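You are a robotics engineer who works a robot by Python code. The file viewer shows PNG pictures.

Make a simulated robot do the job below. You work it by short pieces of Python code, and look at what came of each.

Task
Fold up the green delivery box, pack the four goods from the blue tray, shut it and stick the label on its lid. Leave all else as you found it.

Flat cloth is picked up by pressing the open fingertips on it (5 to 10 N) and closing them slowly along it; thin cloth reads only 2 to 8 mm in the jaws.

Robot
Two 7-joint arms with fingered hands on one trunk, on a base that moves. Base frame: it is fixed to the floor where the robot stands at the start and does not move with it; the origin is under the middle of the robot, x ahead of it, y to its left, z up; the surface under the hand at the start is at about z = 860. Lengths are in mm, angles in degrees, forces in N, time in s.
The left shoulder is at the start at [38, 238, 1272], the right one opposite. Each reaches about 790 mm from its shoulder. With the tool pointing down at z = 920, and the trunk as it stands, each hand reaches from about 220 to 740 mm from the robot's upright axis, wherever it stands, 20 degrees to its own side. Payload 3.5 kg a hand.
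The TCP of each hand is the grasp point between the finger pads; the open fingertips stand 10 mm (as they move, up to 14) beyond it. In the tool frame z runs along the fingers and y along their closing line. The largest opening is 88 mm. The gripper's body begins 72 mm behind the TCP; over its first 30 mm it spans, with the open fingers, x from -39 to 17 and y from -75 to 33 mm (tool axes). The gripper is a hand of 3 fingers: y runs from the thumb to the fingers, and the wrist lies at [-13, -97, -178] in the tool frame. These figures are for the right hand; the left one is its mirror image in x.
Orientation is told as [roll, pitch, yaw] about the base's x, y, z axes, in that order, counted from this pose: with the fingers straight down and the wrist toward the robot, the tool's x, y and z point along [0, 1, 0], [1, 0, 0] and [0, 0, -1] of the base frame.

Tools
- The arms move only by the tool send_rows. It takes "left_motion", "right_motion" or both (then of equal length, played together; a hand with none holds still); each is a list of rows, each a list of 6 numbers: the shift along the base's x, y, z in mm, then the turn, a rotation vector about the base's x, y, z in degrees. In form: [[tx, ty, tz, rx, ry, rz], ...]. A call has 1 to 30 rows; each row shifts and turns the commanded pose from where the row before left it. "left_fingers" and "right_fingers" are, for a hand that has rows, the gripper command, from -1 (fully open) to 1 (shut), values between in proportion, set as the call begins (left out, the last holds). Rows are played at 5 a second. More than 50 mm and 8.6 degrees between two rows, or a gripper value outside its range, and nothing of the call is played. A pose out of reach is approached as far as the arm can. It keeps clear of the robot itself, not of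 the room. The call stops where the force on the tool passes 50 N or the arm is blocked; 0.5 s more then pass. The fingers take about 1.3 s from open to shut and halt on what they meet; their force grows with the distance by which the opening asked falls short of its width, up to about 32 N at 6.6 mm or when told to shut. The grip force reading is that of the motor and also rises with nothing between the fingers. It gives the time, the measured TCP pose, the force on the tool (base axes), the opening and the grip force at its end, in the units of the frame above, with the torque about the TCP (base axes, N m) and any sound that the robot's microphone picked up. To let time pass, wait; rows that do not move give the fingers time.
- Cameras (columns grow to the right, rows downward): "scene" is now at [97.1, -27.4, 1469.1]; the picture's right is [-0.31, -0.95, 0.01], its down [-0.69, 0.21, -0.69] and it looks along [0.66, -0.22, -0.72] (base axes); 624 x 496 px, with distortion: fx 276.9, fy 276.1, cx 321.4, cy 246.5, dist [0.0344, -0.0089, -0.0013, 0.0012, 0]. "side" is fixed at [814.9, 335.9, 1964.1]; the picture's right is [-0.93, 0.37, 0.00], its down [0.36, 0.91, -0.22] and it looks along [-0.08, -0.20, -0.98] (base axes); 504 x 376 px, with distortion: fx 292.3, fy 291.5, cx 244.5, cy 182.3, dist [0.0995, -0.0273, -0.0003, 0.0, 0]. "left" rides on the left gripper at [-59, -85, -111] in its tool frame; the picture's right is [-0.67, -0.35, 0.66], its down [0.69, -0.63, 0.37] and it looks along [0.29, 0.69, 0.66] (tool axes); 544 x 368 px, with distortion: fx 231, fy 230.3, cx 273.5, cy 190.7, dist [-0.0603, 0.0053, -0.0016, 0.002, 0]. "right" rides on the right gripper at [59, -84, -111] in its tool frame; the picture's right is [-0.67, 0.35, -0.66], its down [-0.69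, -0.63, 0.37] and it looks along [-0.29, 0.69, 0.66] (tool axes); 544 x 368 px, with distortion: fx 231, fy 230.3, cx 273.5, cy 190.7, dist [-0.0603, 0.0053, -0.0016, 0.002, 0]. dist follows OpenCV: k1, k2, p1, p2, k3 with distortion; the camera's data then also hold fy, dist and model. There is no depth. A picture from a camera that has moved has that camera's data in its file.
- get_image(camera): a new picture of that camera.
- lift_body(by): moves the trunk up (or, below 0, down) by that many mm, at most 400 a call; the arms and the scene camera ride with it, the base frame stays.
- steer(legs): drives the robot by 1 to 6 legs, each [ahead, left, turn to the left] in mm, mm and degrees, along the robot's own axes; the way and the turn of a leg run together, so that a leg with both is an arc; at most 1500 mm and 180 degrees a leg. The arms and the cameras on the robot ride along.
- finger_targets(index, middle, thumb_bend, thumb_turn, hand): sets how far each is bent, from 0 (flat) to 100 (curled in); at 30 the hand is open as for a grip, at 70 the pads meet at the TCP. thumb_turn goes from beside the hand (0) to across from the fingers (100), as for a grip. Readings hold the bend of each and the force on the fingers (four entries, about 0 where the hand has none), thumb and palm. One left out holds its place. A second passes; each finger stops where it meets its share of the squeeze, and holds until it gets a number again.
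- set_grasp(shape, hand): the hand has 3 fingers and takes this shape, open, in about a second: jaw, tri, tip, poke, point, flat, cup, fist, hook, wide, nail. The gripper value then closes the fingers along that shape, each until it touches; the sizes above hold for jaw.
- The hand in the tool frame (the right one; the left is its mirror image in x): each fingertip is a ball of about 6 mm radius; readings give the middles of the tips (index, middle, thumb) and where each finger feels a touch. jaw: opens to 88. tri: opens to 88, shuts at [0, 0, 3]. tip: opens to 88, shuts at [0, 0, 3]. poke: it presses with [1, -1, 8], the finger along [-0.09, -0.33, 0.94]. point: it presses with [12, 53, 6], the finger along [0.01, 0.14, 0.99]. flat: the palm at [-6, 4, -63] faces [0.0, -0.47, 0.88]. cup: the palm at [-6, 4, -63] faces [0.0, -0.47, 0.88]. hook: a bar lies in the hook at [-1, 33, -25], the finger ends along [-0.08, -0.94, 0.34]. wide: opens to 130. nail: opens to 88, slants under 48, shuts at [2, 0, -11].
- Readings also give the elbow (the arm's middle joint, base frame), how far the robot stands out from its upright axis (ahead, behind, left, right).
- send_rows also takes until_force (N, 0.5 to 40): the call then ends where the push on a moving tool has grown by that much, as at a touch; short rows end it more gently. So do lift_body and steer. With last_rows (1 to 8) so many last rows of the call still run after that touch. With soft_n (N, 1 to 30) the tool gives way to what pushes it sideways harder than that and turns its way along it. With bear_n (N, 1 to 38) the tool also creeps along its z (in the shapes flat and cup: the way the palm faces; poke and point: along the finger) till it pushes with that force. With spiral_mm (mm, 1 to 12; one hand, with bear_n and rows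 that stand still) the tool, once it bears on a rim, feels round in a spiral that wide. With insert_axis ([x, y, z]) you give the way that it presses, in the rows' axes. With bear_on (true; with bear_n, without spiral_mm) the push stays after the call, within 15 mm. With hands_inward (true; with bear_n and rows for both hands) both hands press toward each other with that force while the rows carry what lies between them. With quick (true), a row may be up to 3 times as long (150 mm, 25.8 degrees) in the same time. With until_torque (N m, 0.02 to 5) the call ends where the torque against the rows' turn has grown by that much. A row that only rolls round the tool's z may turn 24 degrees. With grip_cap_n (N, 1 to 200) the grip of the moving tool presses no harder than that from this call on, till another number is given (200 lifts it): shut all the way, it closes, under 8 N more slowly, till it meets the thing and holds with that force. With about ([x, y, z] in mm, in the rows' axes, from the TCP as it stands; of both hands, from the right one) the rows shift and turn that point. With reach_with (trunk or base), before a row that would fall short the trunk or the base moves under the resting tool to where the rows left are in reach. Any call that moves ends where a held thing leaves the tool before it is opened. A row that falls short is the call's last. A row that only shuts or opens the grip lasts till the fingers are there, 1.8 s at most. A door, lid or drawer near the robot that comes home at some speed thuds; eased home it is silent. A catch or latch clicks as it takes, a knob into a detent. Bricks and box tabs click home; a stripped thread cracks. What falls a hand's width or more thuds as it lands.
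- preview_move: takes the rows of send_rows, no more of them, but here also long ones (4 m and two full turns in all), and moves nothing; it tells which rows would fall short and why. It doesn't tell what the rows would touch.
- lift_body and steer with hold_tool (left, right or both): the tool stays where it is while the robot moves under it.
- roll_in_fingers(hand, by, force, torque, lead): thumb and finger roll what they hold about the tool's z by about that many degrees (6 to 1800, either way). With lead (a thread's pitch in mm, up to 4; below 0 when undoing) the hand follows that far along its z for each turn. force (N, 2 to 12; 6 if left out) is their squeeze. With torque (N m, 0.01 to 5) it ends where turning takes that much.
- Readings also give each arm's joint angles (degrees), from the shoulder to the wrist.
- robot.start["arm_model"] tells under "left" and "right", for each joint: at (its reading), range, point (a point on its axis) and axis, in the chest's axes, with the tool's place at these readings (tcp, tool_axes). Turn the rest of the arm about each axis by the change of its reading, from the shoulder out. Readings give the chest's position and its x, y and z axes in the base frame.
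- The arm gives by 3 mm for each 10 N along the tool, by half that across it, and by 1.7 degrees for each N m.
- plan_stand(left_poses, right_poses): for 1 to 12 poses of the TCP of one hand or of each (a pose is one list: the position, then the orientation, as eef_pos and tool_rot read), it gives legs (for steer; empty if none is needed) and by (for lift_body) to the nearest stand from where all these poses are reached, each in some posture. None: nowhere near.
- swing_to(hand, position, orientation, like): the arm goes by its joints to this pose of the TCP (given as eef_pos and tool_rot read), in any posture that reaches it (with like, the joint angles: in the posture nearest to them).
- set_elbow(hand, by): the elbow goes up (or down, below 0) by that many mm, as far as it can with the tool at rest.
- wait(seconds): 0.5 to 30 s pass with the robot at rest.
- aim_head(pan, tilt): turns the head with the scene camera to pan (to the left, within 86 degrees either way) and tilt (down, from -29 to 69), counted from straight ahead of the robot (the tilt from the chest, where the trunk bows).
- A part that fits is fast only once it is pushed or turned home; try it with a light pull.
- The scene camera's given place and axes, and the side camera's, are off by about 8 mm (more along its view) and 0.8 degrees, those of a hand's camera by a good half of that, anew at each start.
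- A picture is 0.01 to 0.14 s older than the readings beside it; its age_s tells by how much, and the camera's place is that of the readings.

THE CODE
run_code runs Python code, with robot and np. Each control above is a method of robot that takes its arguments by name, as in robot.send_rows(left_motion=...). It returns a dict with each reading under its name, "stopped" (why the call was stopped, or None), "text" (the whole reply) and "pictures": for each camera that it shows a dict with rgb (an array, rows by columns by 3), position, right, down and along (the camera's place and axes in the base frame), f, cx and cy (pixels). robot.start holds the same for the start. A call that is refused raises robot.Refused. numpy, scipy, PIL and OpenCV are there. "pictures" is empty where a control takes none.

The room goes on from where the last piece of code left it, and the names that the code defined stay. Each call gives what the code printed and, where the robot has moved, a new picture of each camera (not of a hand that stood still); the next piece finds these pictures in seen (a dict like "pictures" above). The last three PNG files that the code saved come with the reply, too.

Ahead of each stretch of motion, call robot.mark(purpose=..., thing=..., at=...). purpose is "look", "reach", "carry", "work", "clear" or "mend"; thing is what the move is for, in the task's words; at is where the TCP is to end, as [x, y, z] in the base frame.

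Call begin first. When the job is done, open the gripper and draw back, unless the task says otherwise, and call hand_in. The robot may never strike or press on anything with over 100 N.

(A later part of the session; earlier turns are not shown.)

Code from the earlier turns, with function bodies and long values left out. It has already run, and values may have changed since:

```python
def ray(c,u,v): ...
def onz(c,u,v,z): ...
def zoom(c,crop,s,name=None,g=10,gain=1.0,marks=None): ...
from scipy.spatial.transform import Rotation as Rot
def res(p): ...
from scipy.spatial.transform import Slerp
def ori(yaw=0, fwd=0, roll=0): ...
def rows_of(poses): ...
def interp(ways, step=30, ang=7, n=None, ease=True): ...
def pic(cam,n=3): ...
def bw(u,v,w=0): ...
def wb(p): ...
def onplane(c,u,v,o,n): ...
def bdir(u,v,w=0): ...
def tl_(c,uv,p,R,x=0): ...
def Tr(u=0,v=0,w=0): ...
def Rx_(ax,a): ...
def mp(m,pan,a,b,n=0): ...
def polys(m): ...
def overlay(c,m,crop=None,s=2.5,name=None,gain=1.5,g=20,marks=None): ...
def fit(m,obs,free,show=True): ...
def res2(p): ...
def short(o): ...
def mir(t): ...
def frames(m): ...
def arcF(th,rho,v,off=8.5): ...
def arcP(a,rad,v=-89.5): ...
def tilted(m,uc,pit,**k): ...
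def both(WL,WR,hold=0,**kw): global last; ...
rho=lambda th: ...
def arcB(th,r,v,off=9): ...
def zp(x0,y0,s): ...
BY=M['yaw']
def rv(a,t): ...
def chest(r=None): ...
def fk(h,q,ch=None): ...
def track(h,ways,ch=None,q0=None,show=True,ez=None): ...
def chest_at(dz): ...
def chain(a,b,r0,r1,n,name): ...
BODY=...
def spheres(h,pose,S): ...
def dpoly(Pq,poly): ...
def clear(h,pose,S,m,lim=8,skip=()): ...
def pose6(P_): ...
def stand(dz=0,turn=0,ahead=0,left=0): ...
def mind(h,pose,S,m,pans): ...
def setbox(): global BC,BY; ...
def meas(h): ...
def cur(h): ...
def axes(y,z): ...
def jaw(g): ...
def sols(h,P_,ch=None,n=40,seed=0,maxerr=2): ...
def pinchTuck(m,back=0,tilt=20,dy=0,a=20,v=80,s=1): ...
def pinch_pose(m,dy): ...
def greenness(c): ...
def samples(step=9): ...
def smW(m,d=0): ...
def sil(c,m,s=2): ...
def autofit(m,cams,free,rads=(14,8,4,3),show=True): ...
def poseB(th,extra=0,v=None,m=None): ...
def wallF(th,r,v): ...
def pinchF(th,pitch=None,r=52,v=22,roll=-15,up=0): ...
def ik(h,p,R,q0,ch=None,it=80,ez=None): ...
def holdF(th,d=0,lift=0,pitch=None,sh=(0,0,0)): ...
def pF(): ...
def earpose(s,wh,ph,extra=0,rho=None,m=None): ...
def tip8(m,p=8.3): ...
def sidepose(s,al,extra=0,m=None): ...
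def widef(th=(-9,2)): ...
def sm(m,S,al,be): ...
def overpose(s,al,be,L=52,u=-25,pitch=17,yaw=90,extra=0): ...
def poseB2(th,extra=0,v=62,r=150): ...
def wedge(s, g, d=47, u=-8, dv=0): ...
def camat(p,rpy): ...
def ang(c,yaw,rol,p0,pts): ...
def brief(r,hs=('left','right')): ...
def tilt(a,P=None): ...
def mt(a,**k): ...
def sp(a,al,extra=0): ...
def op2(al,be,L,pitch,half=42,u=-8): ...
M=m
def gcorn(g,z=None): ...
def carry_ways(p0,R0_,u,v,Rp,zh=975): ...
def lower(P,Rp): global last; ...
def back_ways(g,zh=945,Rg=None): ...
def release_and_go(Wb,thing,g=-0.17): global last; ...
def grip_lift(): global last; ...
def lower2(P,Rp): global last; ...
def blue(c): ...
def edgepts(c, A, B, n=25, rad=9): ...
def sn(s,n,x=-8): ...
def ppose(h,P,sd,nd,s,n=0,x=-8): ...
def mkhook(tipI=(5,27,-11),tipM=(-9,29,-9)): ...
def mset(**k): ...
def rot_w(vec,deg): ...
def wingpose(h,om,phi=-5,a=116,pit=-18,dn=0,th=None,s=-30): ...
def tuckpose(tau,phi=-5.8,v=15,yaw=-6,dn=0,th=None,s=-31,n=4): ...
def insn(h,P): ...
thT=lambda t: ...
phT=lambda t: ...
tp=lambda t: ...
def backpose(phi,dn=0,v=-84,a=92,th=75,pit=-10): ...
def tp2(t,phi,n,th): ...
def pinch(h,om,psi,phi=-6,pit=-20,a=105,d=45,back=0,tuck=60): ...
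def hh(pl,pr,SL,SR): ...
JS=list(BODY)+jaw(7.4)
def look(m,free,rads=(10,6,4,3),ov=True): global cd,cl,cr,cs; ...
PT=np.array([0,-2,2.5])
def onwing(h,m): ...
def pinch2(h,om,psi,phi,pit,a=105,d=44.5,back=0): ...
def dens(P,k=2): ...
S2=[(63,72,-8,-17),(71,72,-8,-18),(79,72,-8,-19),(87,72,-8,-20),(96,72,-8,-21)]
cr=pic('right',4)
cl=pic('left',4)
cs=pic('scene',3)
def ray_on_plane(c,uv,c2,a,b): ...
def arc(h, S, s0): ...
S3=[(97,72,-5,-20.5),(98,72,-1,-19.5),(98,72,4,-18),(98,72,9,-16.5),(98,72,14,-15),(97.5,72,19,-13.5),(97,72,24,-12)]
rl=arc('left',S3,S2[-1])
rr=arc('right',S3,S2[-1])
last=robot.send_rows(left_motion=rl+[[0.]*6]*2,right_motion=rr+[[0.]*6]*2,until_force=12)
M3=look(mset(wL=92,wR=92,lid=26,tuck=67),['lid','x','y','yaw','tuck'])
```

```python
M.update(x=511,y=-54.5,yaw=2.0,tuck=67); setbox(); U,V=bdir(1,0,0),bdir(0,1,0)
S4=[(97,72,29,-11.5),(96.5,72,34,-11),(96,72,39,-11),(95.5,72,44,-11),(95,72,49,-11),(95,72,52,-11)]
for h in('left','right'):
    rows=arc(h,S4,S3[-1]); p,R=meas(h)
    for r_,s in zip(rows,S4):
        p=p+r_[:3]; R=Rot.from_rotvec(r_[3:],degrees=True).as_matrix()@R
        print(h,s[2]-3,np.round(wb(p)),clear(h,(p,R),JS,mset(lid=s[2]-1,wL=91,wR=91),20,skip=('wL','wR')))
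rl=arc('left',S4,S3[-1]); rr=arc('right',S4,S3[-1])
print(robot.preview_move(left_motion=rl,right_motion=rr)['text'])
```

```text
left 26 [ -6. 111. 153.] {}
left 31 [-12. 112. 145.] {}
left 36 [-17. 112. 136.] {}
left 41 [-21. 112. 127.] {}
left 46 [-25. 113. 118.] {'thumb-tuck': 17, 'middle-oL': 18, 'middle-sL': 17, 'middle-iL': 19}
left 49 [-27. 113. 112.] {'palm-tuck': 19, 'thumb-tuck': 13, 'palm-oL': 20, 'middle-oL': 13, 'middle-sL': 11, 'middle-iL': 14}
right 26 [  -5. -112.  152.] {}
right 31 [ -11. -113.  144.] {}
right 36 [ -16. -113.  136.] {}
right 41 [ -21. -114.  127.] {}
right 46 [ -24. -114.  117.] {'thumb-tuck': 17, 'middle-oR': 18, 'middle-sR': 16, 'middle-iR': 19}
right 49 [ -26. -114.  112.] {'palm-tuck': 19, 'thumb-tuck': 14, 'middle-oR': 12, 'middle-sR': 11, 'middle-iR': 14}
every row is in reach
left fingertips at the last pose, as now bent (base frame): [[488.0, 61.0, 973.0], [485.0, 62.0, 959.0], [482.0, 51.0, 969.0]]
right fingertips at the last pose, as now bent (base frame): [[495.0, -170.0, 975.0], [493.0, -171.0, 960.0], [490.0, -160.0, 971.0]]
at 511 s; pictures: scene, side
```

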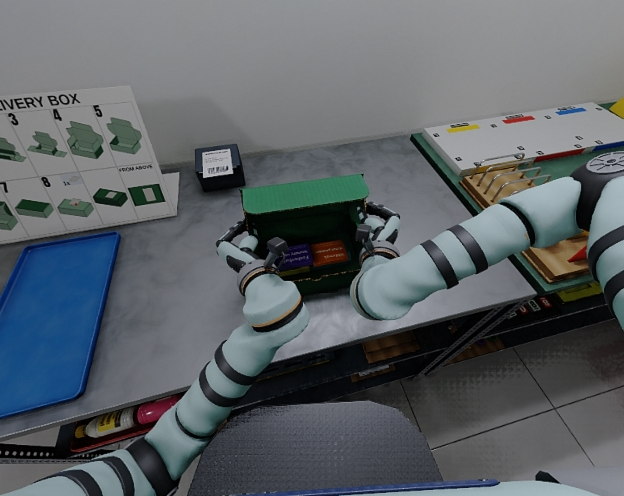

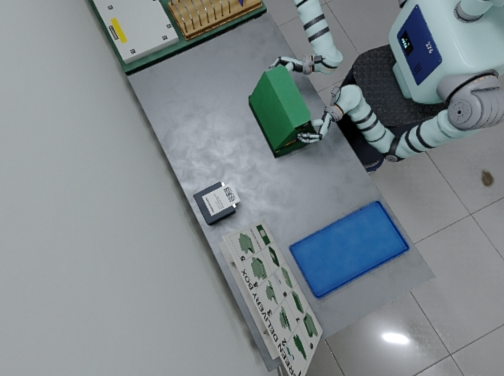

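```python
S4=S4[:4]+[(95,72,48,-11),(95,72,51,-11)]
rl=arc('left',S4,S3[-1]); rr=arc('right',S4,S3[-1])
last=robot.send_rows(left_motion=rl+[[0.]*6]*2,right_motion=rr+[[0.]*6]*2,until_force=12); brief(last)
M3=look(mset(wL=91,wR=91,lid=49,tuck=67),['lid','x','y','yaw','tuck']); print(onwing('left',M3),onwing('right',M3))
```

```text
t 513.7 stopped: None
left pos [481.6, 57.8, 972.4] rot [-79.9, 3.3, 74.4] F [-2.7, 4.7, 2.9] T [-0.04, -0.15, 0.18] w 0.0 gf 16.0 jaw
   bend [69.0, 70.0, 69.0, 100.0] ff [17.2, 2.8, 0.0, 0.0, 15.3, 0.1] tips [[-5.6, 3.9, 3.7], [9.1, 4.4, 2.8], [0.3, -7.3, 1.4]] 
   tipsW [[487.2, 60.6, 977.0], [483.8, 61.2, 962.7], [480.9, 50.4, 972.3]] elbow [102.3, 211.8, 898.1] q [1.4, -0.3, -41.3, 118.6, -47.1, -90.1, 172.7]
right pos [490.0, -167.5, 972.2] rot [79.8, 3.5, -70.3] F [-0.5, -4.5, 2.9] T [0.03, -0.16, -0.23] w 0.5 gf 16.0 jaw
   bend [70.0, 71.0, 69.0, 100.0] ff [17.2, 3.6, 0.0, 0.1, 16.3, 0.0] tips [[6.4, 4.4, 3.2], [-8.8, 3.9, 1.8], [1.6, -7.2, 1.7]] 
   tipsW [[495.6, -170.5, 977.7], [491.3, -170.6, 963.0], [489.4, -160.1, 973.9]] elbow [335.6, -373.8, 1158.9] q [80.5, 38.5, -112.9, 123.8, 114.4, 146.9, -23.1]
  > left_mean force: [-3.04, 5.05, 3.18]
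  > left_touch: [[-5.9, 0.6, 4.9], [8.7, 0.7, 5.4], [-0.4, -3.1, 1.5]]
  > right_mean force: [-0.29, -4.88, 2.61]
  > right_touch: [[5.9, 0.5, 3.8], [-8.9, 1.4, 4.4], [0.8, -2.8, 1.2]]
{'lid': 49.0, 'x': 511.1, 'y': -54.8, 'yaw': 2.4, 'tuck': 67.5} n 459 med 0.43
[100.1  47.2   0.1] [100.7 -48.    2.1]
at 514 s; pictures: scene, right, left, side, a.png, b.png
```

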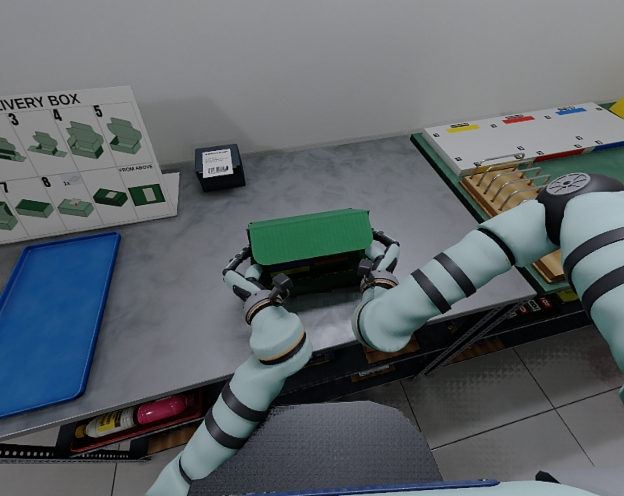

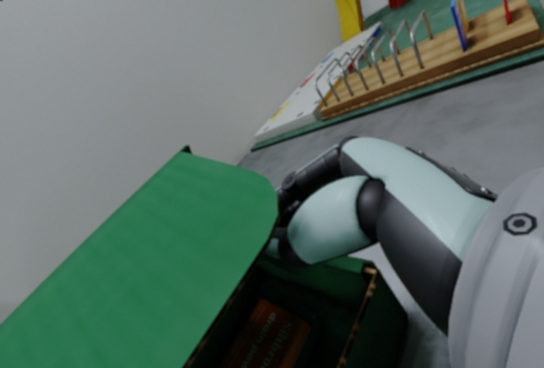

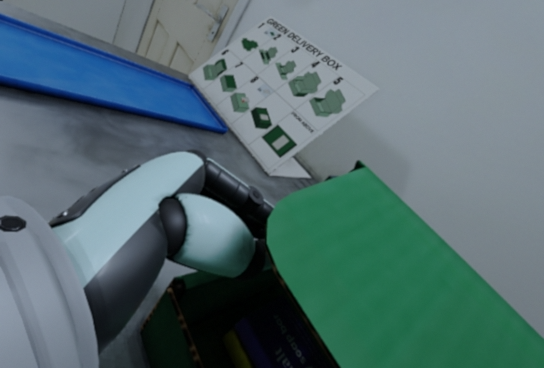

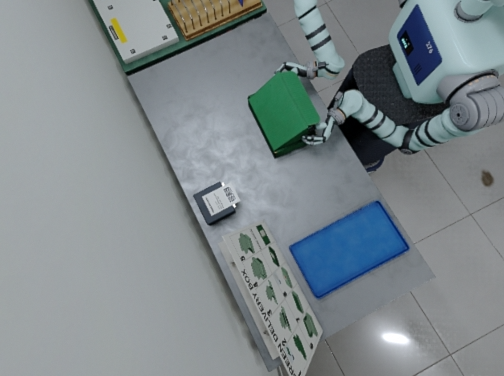

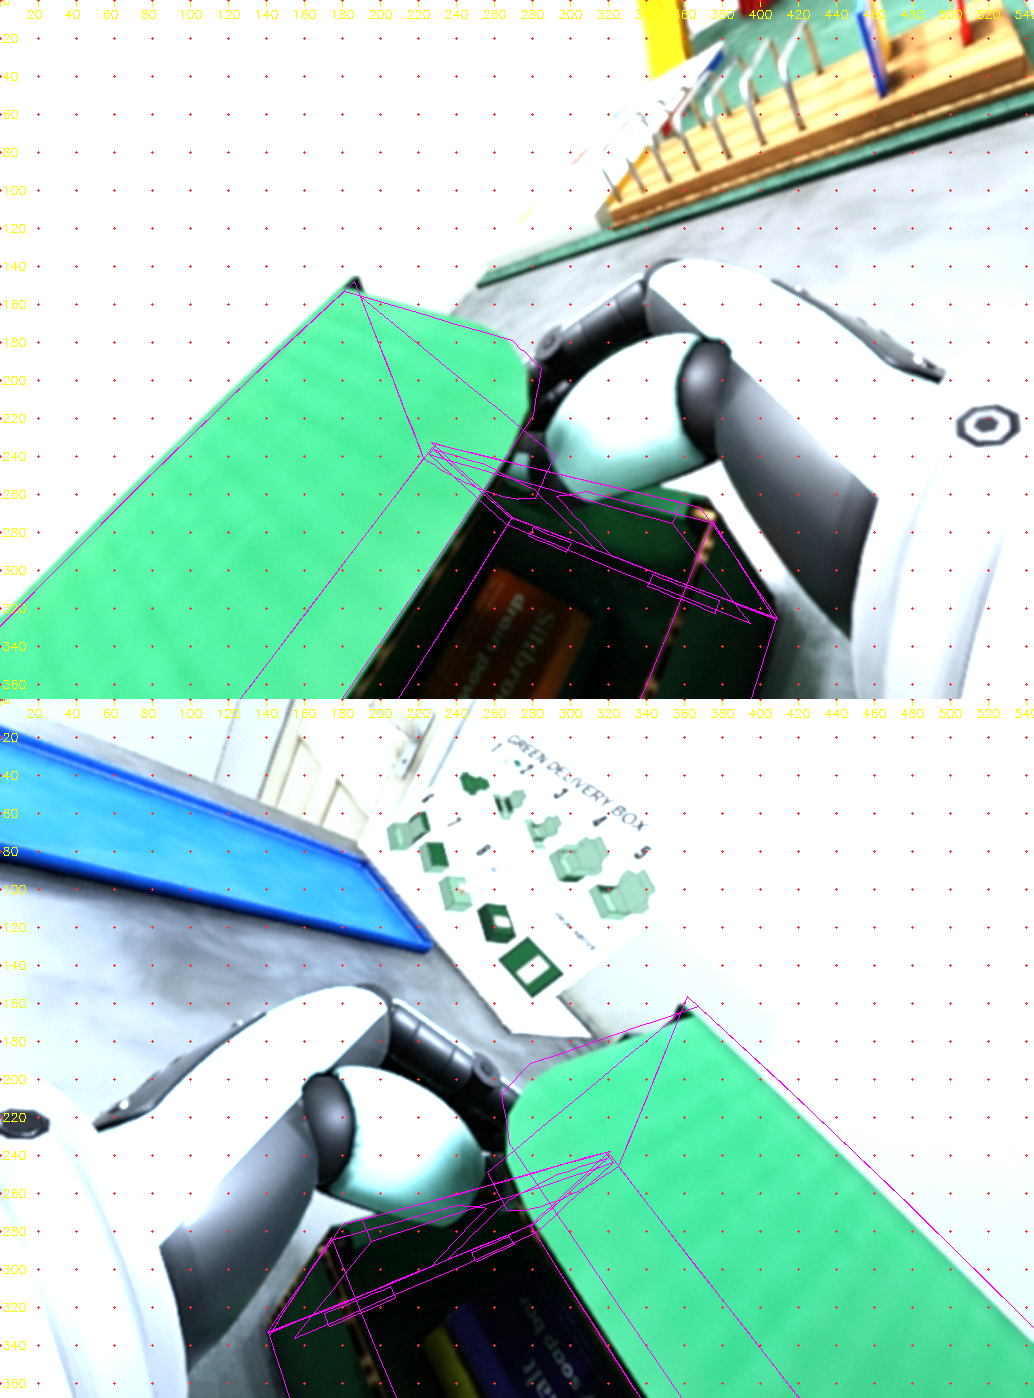

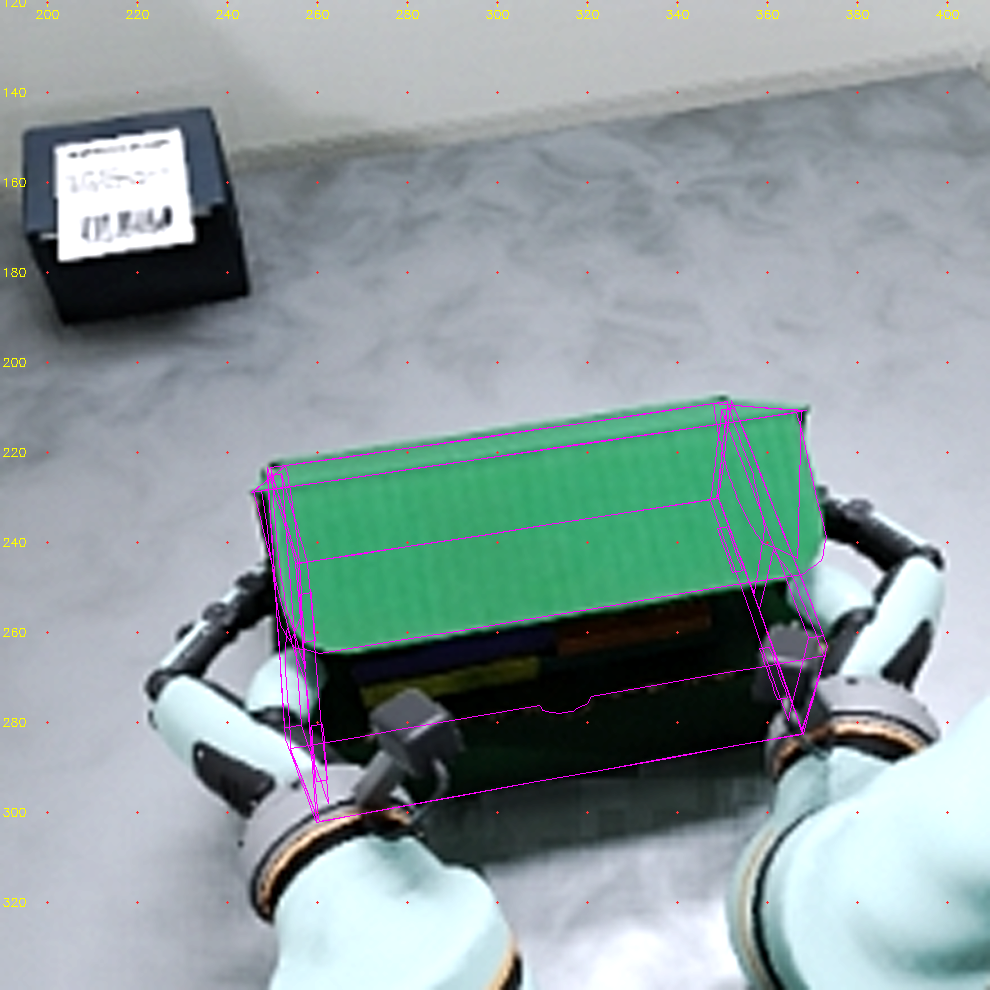

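```python
M.update(x=511,y=-54.8,yaw=2.3,lid=49,tuck=67.5,wL=90,wR=90); setbox(); U,V=bdir(1,0,0),bdir(0,1,0)
pL,RL=meas('left'); pR,RR=meas('right')
hov=(bw(-22,-25,250),ori(BY+8,8)); RmR=Slerp([0,1],Rot.from_matrix([RR,hov[1]]))
WR=[(pR-RR[:,2]*42,RR),(bw(-62,-180,135),RmR(0.15).as_matrix()),(bw(-40,-170,225),RmR(0.55).as_matrix()),(bw(-28,-95,255),RmR(0.85).as_matrix()),hov]
lab=(np.array([700,172,1000.]),ori(-8,56)); RmL=Slerp([0,1],Rot.from_matrix([RL,lab[1]]))
WL=[(pL-RL[:,2]*42,RL),(bw(-60,185,130),RmL(0.15).as_matrix()),(bw(0,235,160),RmL(0.5).as_matrix()),(bw(100,235,155),RmL(0.85).as_matrix()),lab]
J26=list(BODY)+jaw(20)
PL=interp([meas('left')]+WL,n=22); PR=interp([meas('right')]+WR,n=22)
for pl,pr in zip(PL,PR):
    print(np.round(wb(pl[0])),np.round(wb(pr[0])),[{**clear('left',pl,J26,mset(lid=l),8),**clear('right',pr,J26,mset(lid=l),8)} for l in (49,32)],hh(pl,pr,J26,J26)[0])
print(robot.preview_move(left_motion=rows_of(PL),right_motion=rows_of(PR))['text'])
track('left',PL[::3]); track('right',PR[::3]);
```

```text
[-25. 114. 113.] [ -26. -112.  113.] [{}, {}] 67
[-43. 120. 116.] [ -44. -118.  116.] [{'thumb-wL': 5, 'thumb-wR': 7}, {}] 79
[-61. 126. 120.] [ -63. -124.  120.] [{}, {}] 91
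[-63. 143. 123.] [ -64. -140.  124.] [{}, {}] 135
[-62. 163. 126.] [ -63. -157.  129.] [{}, {}] 172
[-60. 183. 130.] [ -62. -175.  134.] [{}, {}] 209
[-51. 192. 134.] [ -60. -179.  143.] [{}, {}] 222
[-42. 200. 139.] [ -57. -178.  155.] [{}, {}] 229
[-32. 209. 144.] [ -54. -176.  167.] [{}, {}] 238
[-21. 217. 149.] [ -51. -175.  179.] [{}, {}] 249
[-11. 226. 155.] [ -48. -174.  191.] [{}, {}] 261
[ -0. 235. 160.] [ -45. -172.  204.] [{}, {}] 274
[ 17. 235. 159.] [ -42. -171.  216.] [{}, {}] 283
[ 34. 235. 158.] [ -39. -166.  227.] [{}, {}] 289
[ 52. 235. 157.] [ -37. -152.  232.] [{}, {}] 287
[ 68. 235. 157.] [ -35. -139.  237.] [{}, {}] 287
[ 84. 235. 156.] [ -33. -126.  243.] [{}, {}] 285
[100. 235. 155.] [ -31. -114.  248.] [{}, {}] 281
[121. 232. 152.] [ -29. -101.  252.] [{}, {}] 273
[141. 228. 149.] [-27. -86. 254.] [{}, {}] 261
[160. 225. 146.] [-25. -65. 253.] [{}, {}] 242
[179. 222. 143.] [-24. -45. 251.] [{}, {}] 225
[198. 219. 140.] [-22. -25. 250.] [{}, {}] 210
right hand would fall short: row 20, 22 (row 20: joint 5, 7 at its end (1 is at the shoulder); short by 20.0 mm and 5.0 degrees; another posture of the arm reaches the last pose; with reach_with the robot looks for a place from which the rows are in reach)
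left fingertips at the last pose, as now bent (base frame): [[706.0, 165.0, 999.0], [708.0, 179.0, 1001.0], [699.0, 172.0, 991.0]]
right fingertips at the last pose, as now bent (base frame): [[494.0, -74.0, 1106.0], [496.0, -88.0, 1107.0], [484.0, -80.0, 1106.0]]
[482  58 972] q [ -1  -3 -39 118 -51 -85 170] err 0 0.0 elb [ 88 199 900] wr [285  13 997]
[442  86 982] q [ -7   3 -43 128 -52 -86 166] err 0 0.0 elb [ 55 233 901] wr [ 245   44 1004]
[452 135 994] q [ -7  16 -38 135 -45 -83 154] err 0 0.0 elb [ 67 302 908] wr [ 252  105 1006]
[ 481  161 1009] q [ -2  27 -33 136 -37 -80 142] err 0 0.0 elb [104 356 924] wr [ 279  147 1015]
[ 519  181 1019] q [  4  39 -29 134 -29 -75 131] err 0 0.0 elb [146 406 957] wr [ 316  183 1023]
[ 570  183 1016] q [ 14  48 -32 126 -25 -69 123] err 0 0.0 elb [198 432 994] wr [ 368  202 1023]
[ 622  181 1011] q [ 24  53 -37 115 -23 -61 116] err 0 0.0 elb [ 242  437 1026] wr [ 422  213 1024]
[ 681  174 1003] q [ 35  52 -43 102 -25 -52 112] err 0 0.0 elb [ 284  420 1044] wr [ 483  213 1020]
[ 490 -168  972] q [  80   38 -113  123  115  146  -23] err 0 0.0 elb [ 333 -372 1157] wr [ 291 -137  997]
[ 453 -197  984] q [  83   44 -121  134  106  153  -28] err 0 0.0 elb [ 324 -395 1182] wr [ 253 -175 1012]
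[ 458 -236 1003] q [  89   60 -126  139  122  120  -19] err 0 0.0 elb [ 281 -453 1235] wr [ 260 -238 1046]
[ 467 -232 1038] q [ 116   58 -145  142  139  100   -9] err 1 0.1 elb [ 281 -416 1341] wr [ 277 -257 1102]
[ 476 -227 1076] q [ 129   68 -145  142  158   72  -21] err 0 0.0 elb [ 227 -438 1386] wr [ 299 -268 1166]
[ 482 -195 1097] q [ 135   64 -145  140  162   63  -29] err 9 6.1 elb [ 228 -416 1409] wr [ 312 -253 1188]
[ 486 -157 1112] q [ 139   58 -145  137  162   55  -31] err 17 13.4 elb [ 238 -385 1428] wr [ 328 -235 1200]
[ 489 -101 1111] q [ 146   44 -145  119  162   14   -4] err 16 18.6 elb [ 245 -310 1461] wr [ 403 -193 1252]
at 514 s; pictures: scene, side
```

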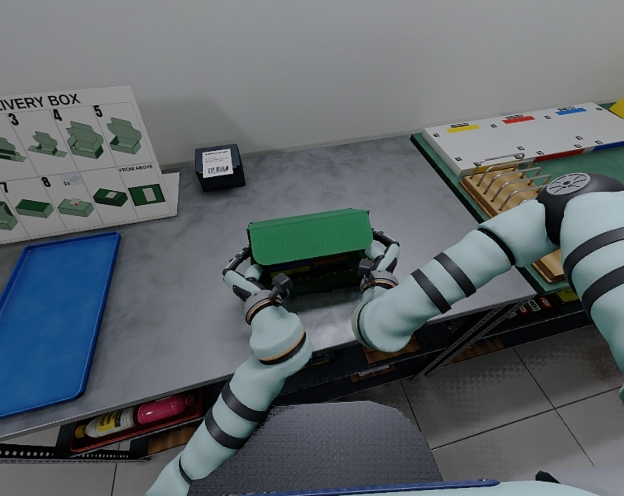

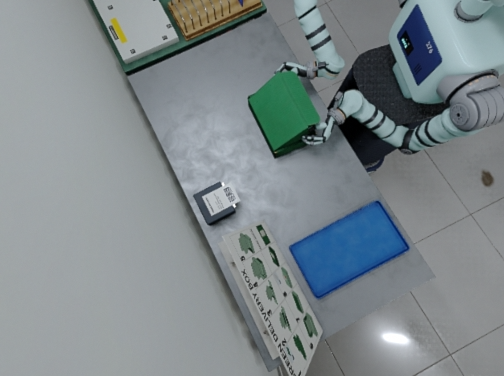

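```python
hov=(bw(-22,12,245),ori(BY-8,14)); RmL=Slerp([0,1],Rot.from_matrix([RL,hov[1]]))
WL=[(pL-RL[:,2]*42,RL),(bw(-60,180,135),RmL(0.15).as_matrix()),(bw(-38,170,222),RmL(0.55).as_matrix()),(bw(-26,90,250),RmL(0.85).as_matrix()),hov]
Rq=pinch('right',0,25,0,-15)[0][1]; park=(bw(15,-215,175),ori(55,18))
WR=[(pR-RR[:,2]*42,RR),(bw(-55,-185,135),pinch('right',0,55,0,-12)[0][1]),(bw(-10,-215,165),Rq),park]
PL=interp([meas('left')]+WL,n=22); PR=interp([meas('right')]+WR,n=22)
for pl,pr in zip(PL,PR):
    c_=[{**clear('left',pl,J26,mset(lid=l),8),**clear('right',pr,J26,mset(lid=l),8)} for l in (49,32)]
    if any(c_): print(np.round(wb(pl[0])),np.round(wb(pr[0])),c_)
print(short(robot.preview_move(left_motion=rows_of(PL),right_motion=rows_of(PR))))
track('left',PL[::3]); track('right',PR[::2]);print(np.round(np.linalg.norm(np.array(rows_of(PR))[:,3:],axis=1),1))
```

```text
[-43. 120. 116.] [ -52. -121.  118.] [{'thumb-wL': 5, 'thumb-wR': 6}, {}]
left hand would fall short: row 8, 9, 10, 11, 12, 13, 14, 15, 16, 17 (row 8: joint 4 at its end (1 is at the shoulder); short by 9.0 mm and 4.0 degrees; another posture of the arm reaches the last pose; with reach_with the robot looks for a place from which the rows are in reach)
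[482  58 972] q [ -1  -3 -39 118 -51 -85 170] err 0 0.0 elb [ 88 199 900] wr [285  13 997]
[442  84 984] q [ -7   3 -43 129 -49 -86 164] err 0 0.0 elb [ 55 233 901] wr [ 245   47 1011]
[ 446  122 1003] q [ -6  12 -36 141 -32 -86 143] err 0 0.0 elb [ 68 284 904] wr [ 248  107 1043]
[ 455  118 1039] q [-14 -21 -24 142 -27 -60  81] err 16 2.9 elb [ 28 121 928] wr [ 270  109 1083]
[ 465  114 1076] q [  9 -21 -17 142 -12 -93  69] err 32 4.8 elb [129 111 925] wr [ 306  104 1151]
[ 473   77 1094] q [  24  -21  -13  142    6 -120   64] err 10 1.8 elb [192  98 944] wr [ 314   99 1204]
[ 481   36 1109] q [  35  -21  -13  136   17 -137   64] err 0 0.0 elb [231  85 967] wr [ 328   69 1237]
[ 487  -24 1106] q [  42  -21  -17  124   23 -144   70] err 0 0.0 elb [254  74 987] wr [ 347    5 1250]
[ 490 -168  972] q [  80   38 -113  123  115  146  -23] err 0 0.0 elb [ 333 -372 1157] wr [ 291 -137  997]
[ 454 -195  983] q [  81   45 -119  133  107  147  -22] err 0 0.0 elb [ 318 -404 1174] wr [ 253 -177 1009]
[ 464 -242  995] q [  86   66 -127  135  118  101   10] err 0 0.0 elb [ 256 -476 1229] wr [ 266 -274 1025]
[ 487 -256 1010] q [  93   75 -132  127  116   67   36] err 0 0.0 elb [ 220 -497 1266] wr [ 304 -339 1041]
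[ 510 -270 1025] q [  95   79 -130  114   93   44   71] err 0 0.0 elb [ 205 -504 1276] wr [ 355 -398 1055]
[ 514 -270 1026] q [  96   79 -130  109   80   41   72] err 0 0.0 elb [ 207 -501 1281] wr [ 376 -413 1065]
[ 518 -270 1028] q [  99   78 -131  105   67   40   72] err 0 0.0 elb [ 213 -496 1289] wr [ 397 -424 1081]
[ 521 -270 1029] q [ 103   76 -133  102   54   39   71] err 0 0.0 elb [ 220 -489 1300] wr [ 416 -428 1100]
[ 525 -269 1031] q [ 107   74 -135   99   44   38   69] err 0 0.0 elb [ 227 -480 1313] wr [ 433 -427 1120]
[ 528 -269 1032] q [ 111   72 -137   98   36   37   66] err 0 0.0 elb [ 232 -470 1326] wr [ 446 -420 1140]
[ 532 -269 1033] q [ 115   70 -139   97   29   35   62] err 0 0.0 elb [ 237 -461 1338] wr [ 455 -410 1158]
[ 535 -269 1034] q [ 118   69 -140   98   23   32   59] err 0 0.0 elb [ 241 -451 1350] wr [ 461 -397 1174]
[0.  3.7 6.9 7.1 7.4 7.6 7.9 7.3 8.3 8.4 8.5 8.5 8.4 8.3 8.1 7.9 7.6 7.4 7.1 6.9 6.8 6.7]
at 514 s; pictures: scene, side
```

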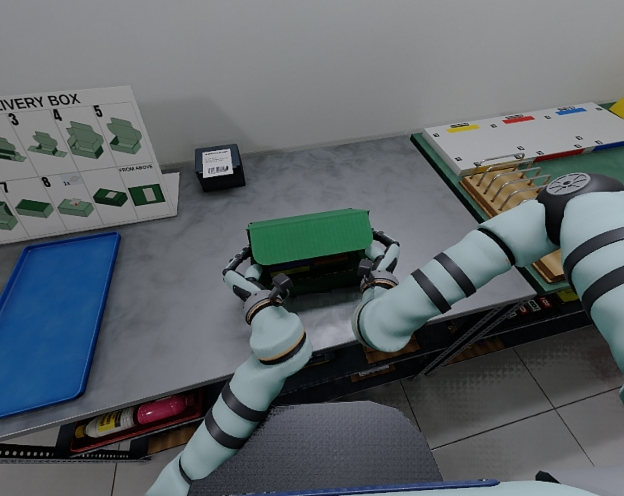

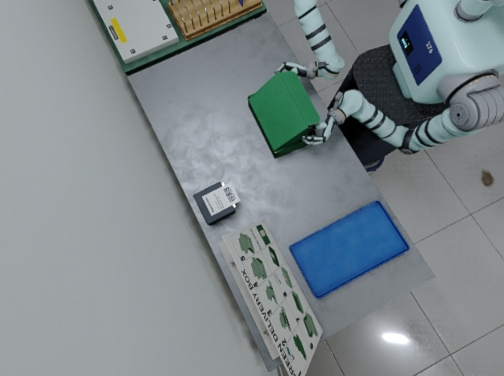

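```python
hov=(bw(-15,12,245),ori(BY-8,12)); RmL=Slerp([0,1],Rot.from_matrix([RL,hov[1]]))
WL=[(pL-RL[:,2]*42,RL),(bw(-55,178,125),RmL(0.08).as_matrix()),(bw(25,185,165),RmL(0.4).as_matrix()),(bw(35,150,240),RmL(0.68).as_matrix()),(bw(8,70,250),RmL(0.88).as_matrix()),hov]
PL=interp([meas('left')]+WL,n=24)
track('left',PL[::3])
for u1,ps1,pit1,prk in ((45,20,-5,(bw(35,-200,165),ori(75,15))),(20,30,-3,(bw(25,-200,165),ori(75,15)))):
    WR=[(pR-RR[:,2]*42,RR),(bw(-52,-182,122),pinch('right',0,60,0,-8)[0][1]),(bw(u1,-205,150),pinch('right',0,ps1,0,pit1)[0][1]),prk]
    PR=interp([meas('right')]+WR,n=24); print(); track('right',PR[::3])
    for pl,pr in zip(PL,PR):
        c_=[{**clear('left',pl,J26,mset(lid=l),8),**clear('right',pr,J26,mset(lid=l),8)} for l in (49,32)]
        if any(c_): print(np.round(wb(pl[0])),np.round(wb(pr[0])),c_)
    print(np.round(np.linalg.norm(np.array(rows_of(PR))[:,3:],axis=1).max(),1))
    try: print(short(robot.preview_move(left_motion=rows_of(PL),right_motion=rows_of(PR))))
    except Exception as e: print(e)
```

```text
[482  58 972] q [ -1  -3 -39 118 -51 -85 170] err 0 0.0 elb [ 88 199 900] wr [285  13 997]
[444  85 981] q [ -8   2 -42 128 -50 -86 166] err 0 0.0 elb [ 54 229 901] wr [ 247   44 1007]
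[463 123 991] q [ -5  11 -35 136 -35 -83 149] err 0 0.0 elb [ 73 275 902] wr [ 264  101 1027]
[ 500  127 1010] q [  4  15 -27 137 -14 -88 130] err 0 0.0 elb [130 295 906] wr [ 304  128 1062]
[ 530  126 1036] q [ 15  18 -19 137   9 -98 113] err 0 0.0 elb [195 302 921] wr [ 342  144 1110]
[ 537  106 1079] q [  28   14  -13  136   29 -118  101] err 0 0.0 elb [259 267 942] wr [ 362  136 1177]
[ 531   66 1103] q [  39    5  -13  132   41 -138   94] err 0 0.0 elb [298 207 967] wr [ 372  101 1224]
[ 514   11 1109] q [  46   -5  -16  125   45 -152   92] err 0 0.0 elb [304 142 988] wr [ 371   43 1249]
[ 496  -43 1104] q [  50  -14  -19  117   45 -159   91] err 0 0.0 elb [ 295   95 1004] wr [ 366  -18 1258]

[ 490 -168  972] q [  80   38 -113  123  115  146  -23] err 0 0.0 elb [ 333 -372 1157] wr [ 291 -137  997]
[ 462 -224  981] q [  78   55 -121  132  110  126   -7] err 0 0.0 elb [ 286 -447 1181] wr [ 260 -226  999]
[ 510 -247  994] q [  87   67 -129  120  111   80   31] err 0 0.0 elb [ 254 -478 1235] wr [ 321 -322 1004]
[ 564 -258 1010] q [  90   64 -131   95   80   60   77] err 0 0.0 elb [ 265 -467 1244] wr [ 419 -399 1011]
[ 562 -257 1013] q [  93   63 -132   86   59   63   76] err 0 0.0 elb [ 273 -460 1251] wr [ 453 -427 1029]
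[ 560 -256 1016] q [  97   61 -134   79   41   66   71] err 0 0.0 elb [ 282 -447 1264] wr [ 486 -439 1062]
[ 558 -255 1019] q [ 102   58 -136   75   27   67   65] err 0 0.0 elb [ 290 -434 1284] wr [ 512 -435 1101]
[ 556 -254 1022] q [ 108   57 -138   75   16   65   58] err 0 0.0 elb [ 293 -420 1307] wr [ 527 -417 1139]
[ 554 -253 1024] q [ 114   56 -140   78    8   60   52] err 0 0.0 elb [ 293 -407 1332] wr [ 530 -391 1171]
[-43. 120. 116.] [ -52. -120.  118.] [{'thumb-wL': 6, 'thumb-wR': 6}, {}]
[-60. 126. 120.] [ -62. -139.  121.] [{'thumb-wL': 8}, {}]
8.4
every row is in reach

[ 490 -168  972] q [  80   38 -113  123  115  146  -23] err 0 0.0 elb [ 333 -372 1157] wr [ 291 -137  997]
[ 462 -222  981] q [  79   54 -120  132  110  128   -9] err 0 0.0 elb [ 288 -444 1179] wr [ 260 -221 1000]
[ 506 -250  997] q [  87   67 -129  121  110   84   29] err 0 0.0 elb [ 253 -478 1233] wr [ 316 -319 1002]
[ 540 -258 1011] q [  91   67 -132  104   88   66   56] err 0 0.0 elb [ 253 -477 1249] wr [ 382 -386 1009]
[ 541 -257 1014] q [  94   67 -134   95   68   63   58] err 0 0.0 elb [ 258 -471 1261] wr [ 418 -418 1028]
[ 541 -256 1017] q [  99   64 -137   88   49   63   58] err 0 0.0 elb [ 268 -458 1277] wr [ 455 -435 1060]
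[ 542 -255 1019] q [ 105   61 -140   82   34   64   56] err 0 0.0 elb [ 279 -441 1298] wr [ 487 -433 1100]
[ 543 -254 1022] q [ 111   58 -143   80   22   63   52] err 0 0.0 elb [ 287 -422 1320] wr [ 509 -417 1138]
[ 544 -254 1024] q [ 117   55 -145   81   13   59   48] err 0 0.0 elb [ 290 -404 1343] wr [ 520 -392 1171]
[-43. 120. 116.] [ -51. -120.  118.] [{'thumb-wL': 6, 'thumb-wR': 6}, {}]
[-60. 126. 120.] [ -62. -137.  121.] [{'thumb-wL': 8}, {}]
8.1
every row is in reach
at 514 s; pictures: scene, side
```

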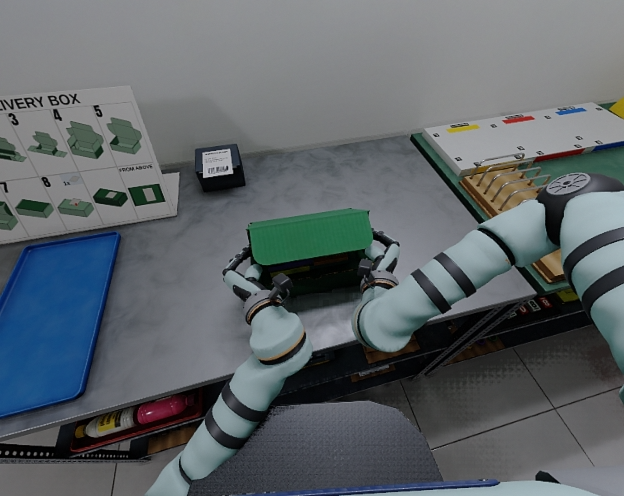

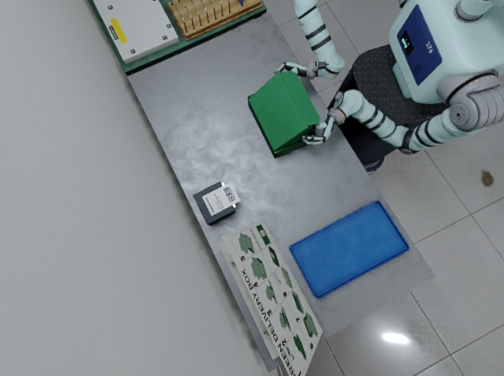

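```python
robot.mark(purpose='clear',thing='side wings of the box lid',at=WL[1][0].tolist())
WR=[(pR-RR[:,2]*42,RR),(bw(-52,-182,124),pinch('right',0,62,0,-11)[0][1])]
PL=interp([cur('left')]+WL[:2],n=7); PR=interp([cur('right')]+WR,n=7)
# first rows unload the arms' give while the fingers open
uL=meas('left')[0]-cur('left')[0]; uR=meas('right')[0]-cur('right')[0]
PL=[cur('left'),(cur('left')[0]+uL*.5,cur('left')[1]),meas('left'),meas('left')]+interp([meas('left')]+WL[:2],n=7)[1:]
PR=[cur('right'),(cur('right')[0]+uR*.5,cur('right')[1]),meas('right'),meas('right')]+interp([meas('right')]+WR,n=7)[1:]
last=robot.send_rows(left_motion=rows_of(PL),right_motion=rows_of(PR),left_fingers=0.35,right_fingers=0.35); brief(last)
M3=look(mset(lid=42),['lid','x','y','yaw','tuck'],(16,10,5,3))
```

```text
t 517.9 stopped: None
left pos [448.4, 121.2, 982.7] rot [-75.2, -1.4, 69.8] F [0.4, -0.1, -0.8] T [0.0, -0.01, 0.04] w 28.9 gf 0.1 jaw
   bend [57.0, 57.0, 57.0, 100.0] ff [0.0, 0.0, 0.0, 0.0, 0.0, 0.1] tips [[-5.7, 19.8, 2.5], [8.6, 20.0, 3.1], [-0.1, -21.4, 3.5]] 
   tipsW [[458.8, 138.3, 988.1], [456.1, 139.9, 974.1], [444.2, 100.0, 981.4]] elbow [63.4, 279.4, 906.8] q [-6.9, 11.6, -39.0, 134.8, -39.6, -86.9, 160.7]
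right pos [465.1, -240.2, 982.9] rot [80.1, 5.1, -60.3] F [-0.2, -0.5, -0.9] T [-0.04, -0.02, 0.04] w 29.7 gf 0.1 jaw
   bend [57.0, 57.0, 56.0, 100.0] ff [0.1, 0.0, 0.0, 0.0, 0.0, 0.0] tips [[4.8, 20.1, 3.0], [-8.2, 21.0, 2.8], [-0.2, -21.0, 2.2]] 
   tipsW [[478.5, -256.0, 985.3], [476.3, -257.0, 972.5], [456.6, -220.9, 984.2]] elbow [266.5, -466.5, 1192.7] q [77.8, 61.0, -118.9, 133.8, 115.5, 115.9, -3.3]
{'lid': 38.0, 'x': 511.9, 'y': -56.4, 'yaw': 0.9, 'tuck': 96.2} n 489 med 0.87
at 518 s; pictures: scene, right, left, side, a.png, b.png
```

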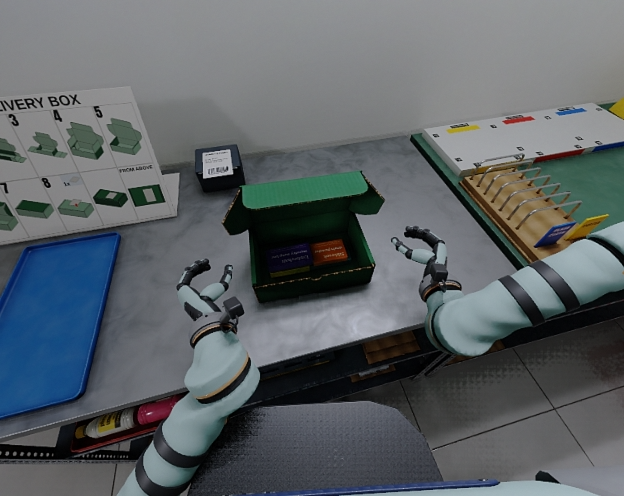

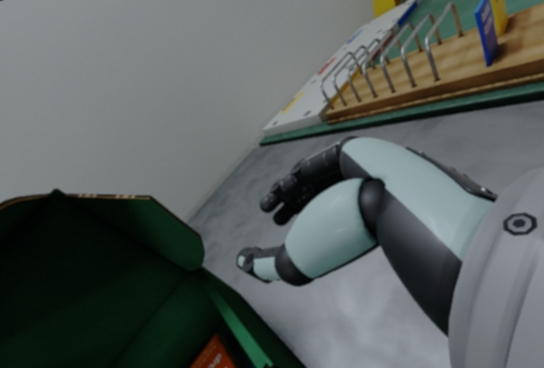

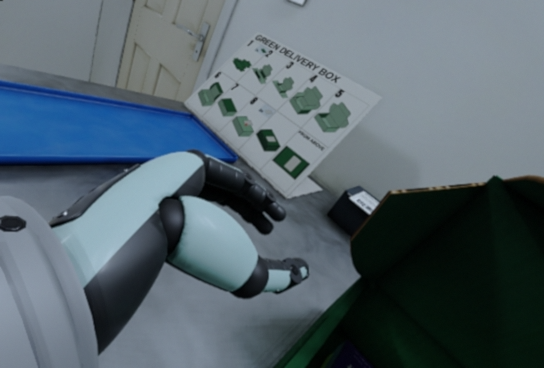

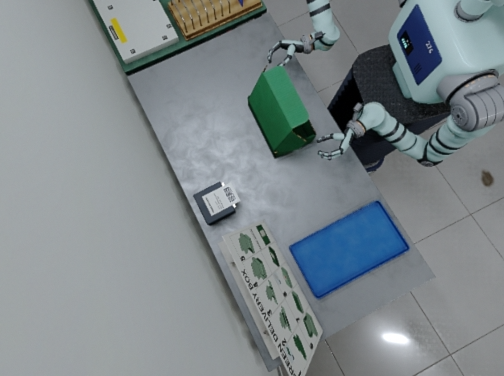

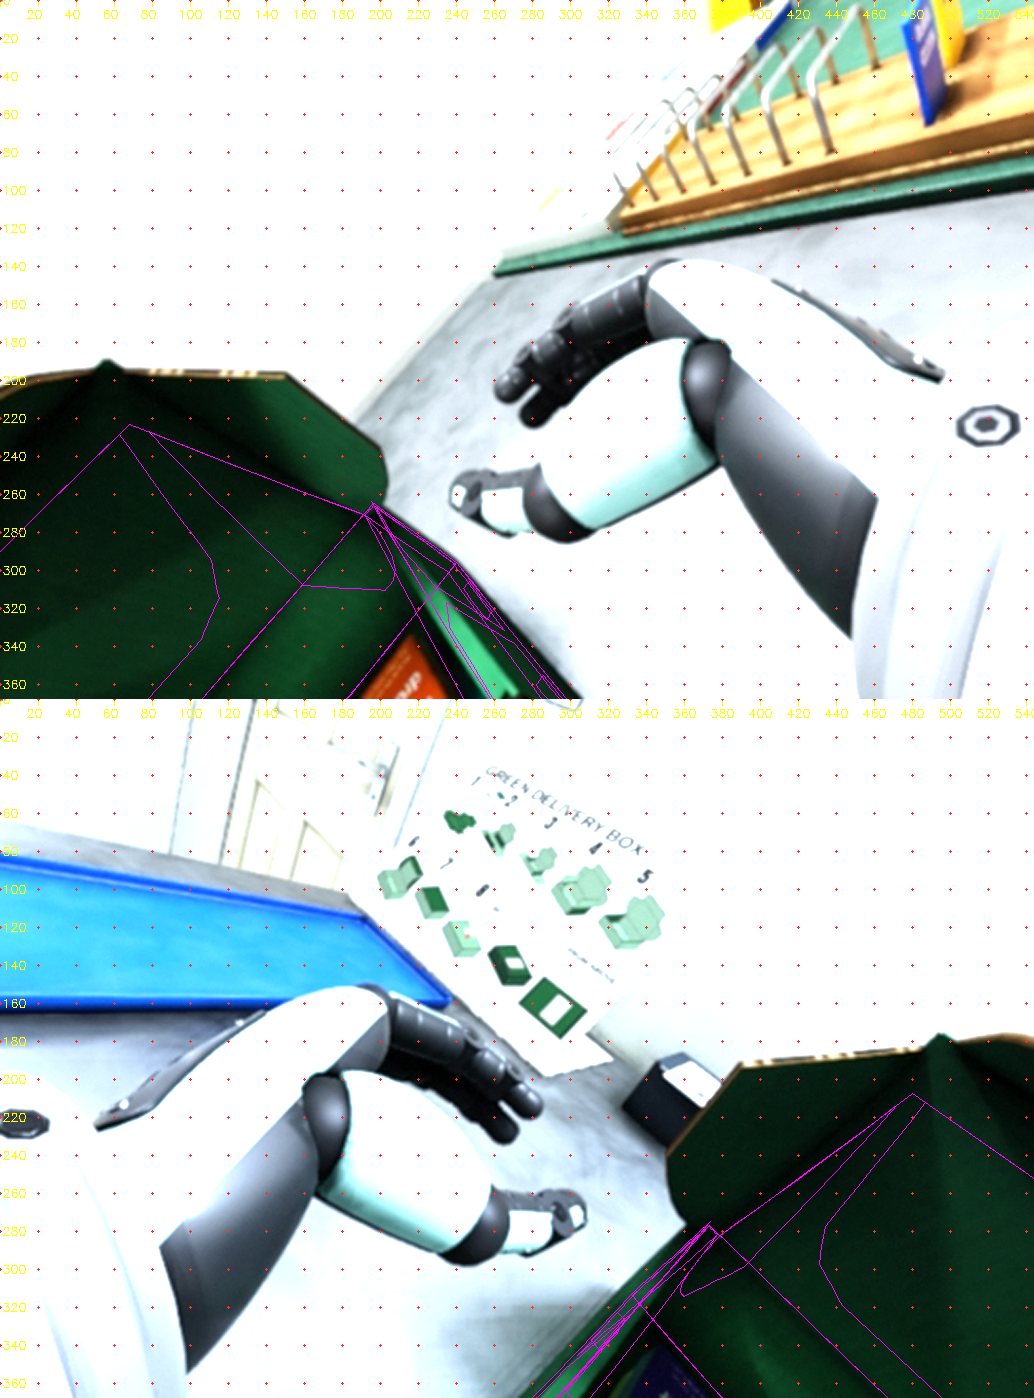

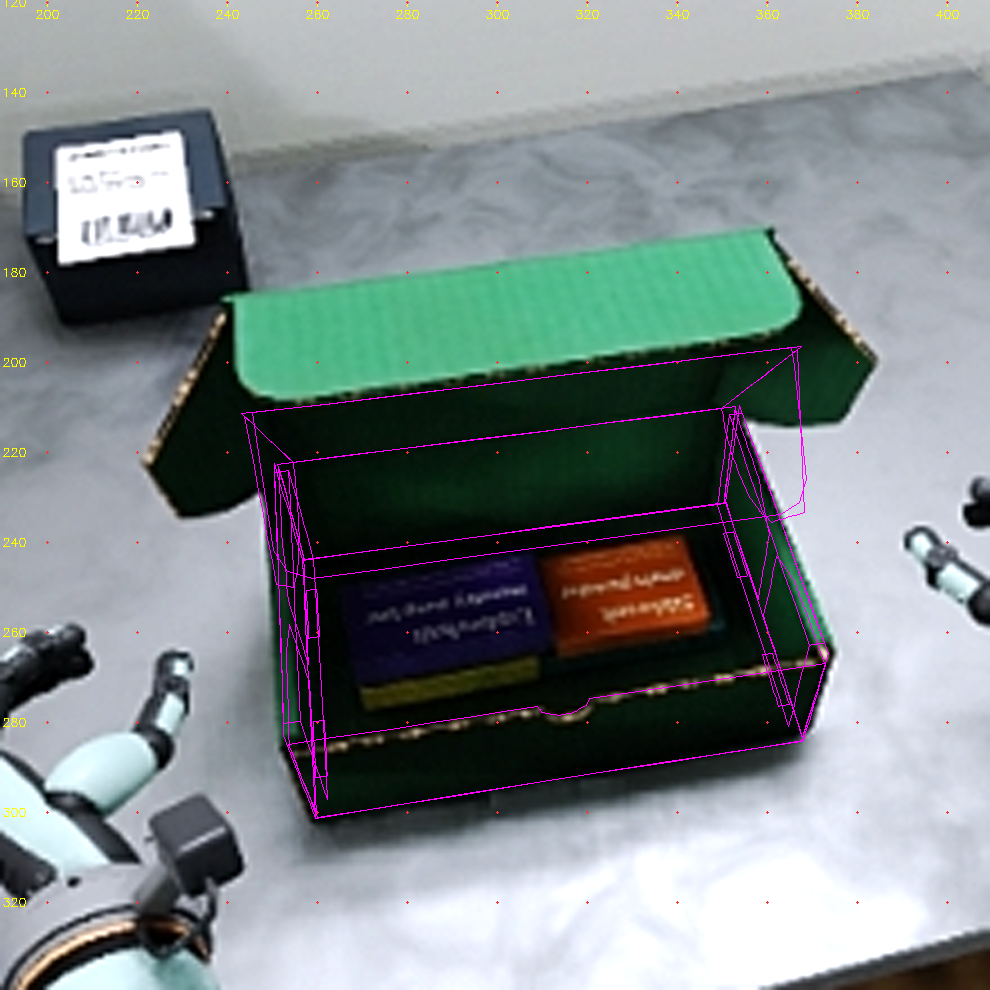

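```python
M3=look(mset(lid=20,wL=48,wR=48,tuck=67),['lid','x','y','yaw','tuck','wL','wR'],(12,7,4,3))
```

```text
{'lid': 19.4, 'x': 512.9, 'y': -51.9, 'yaw': 2.7, 'tuck': 70.6, 'wL': 57.4, 'wR': 49.6} n 627 med 0.8
at 518 s; pictures: a.png, b.png
```

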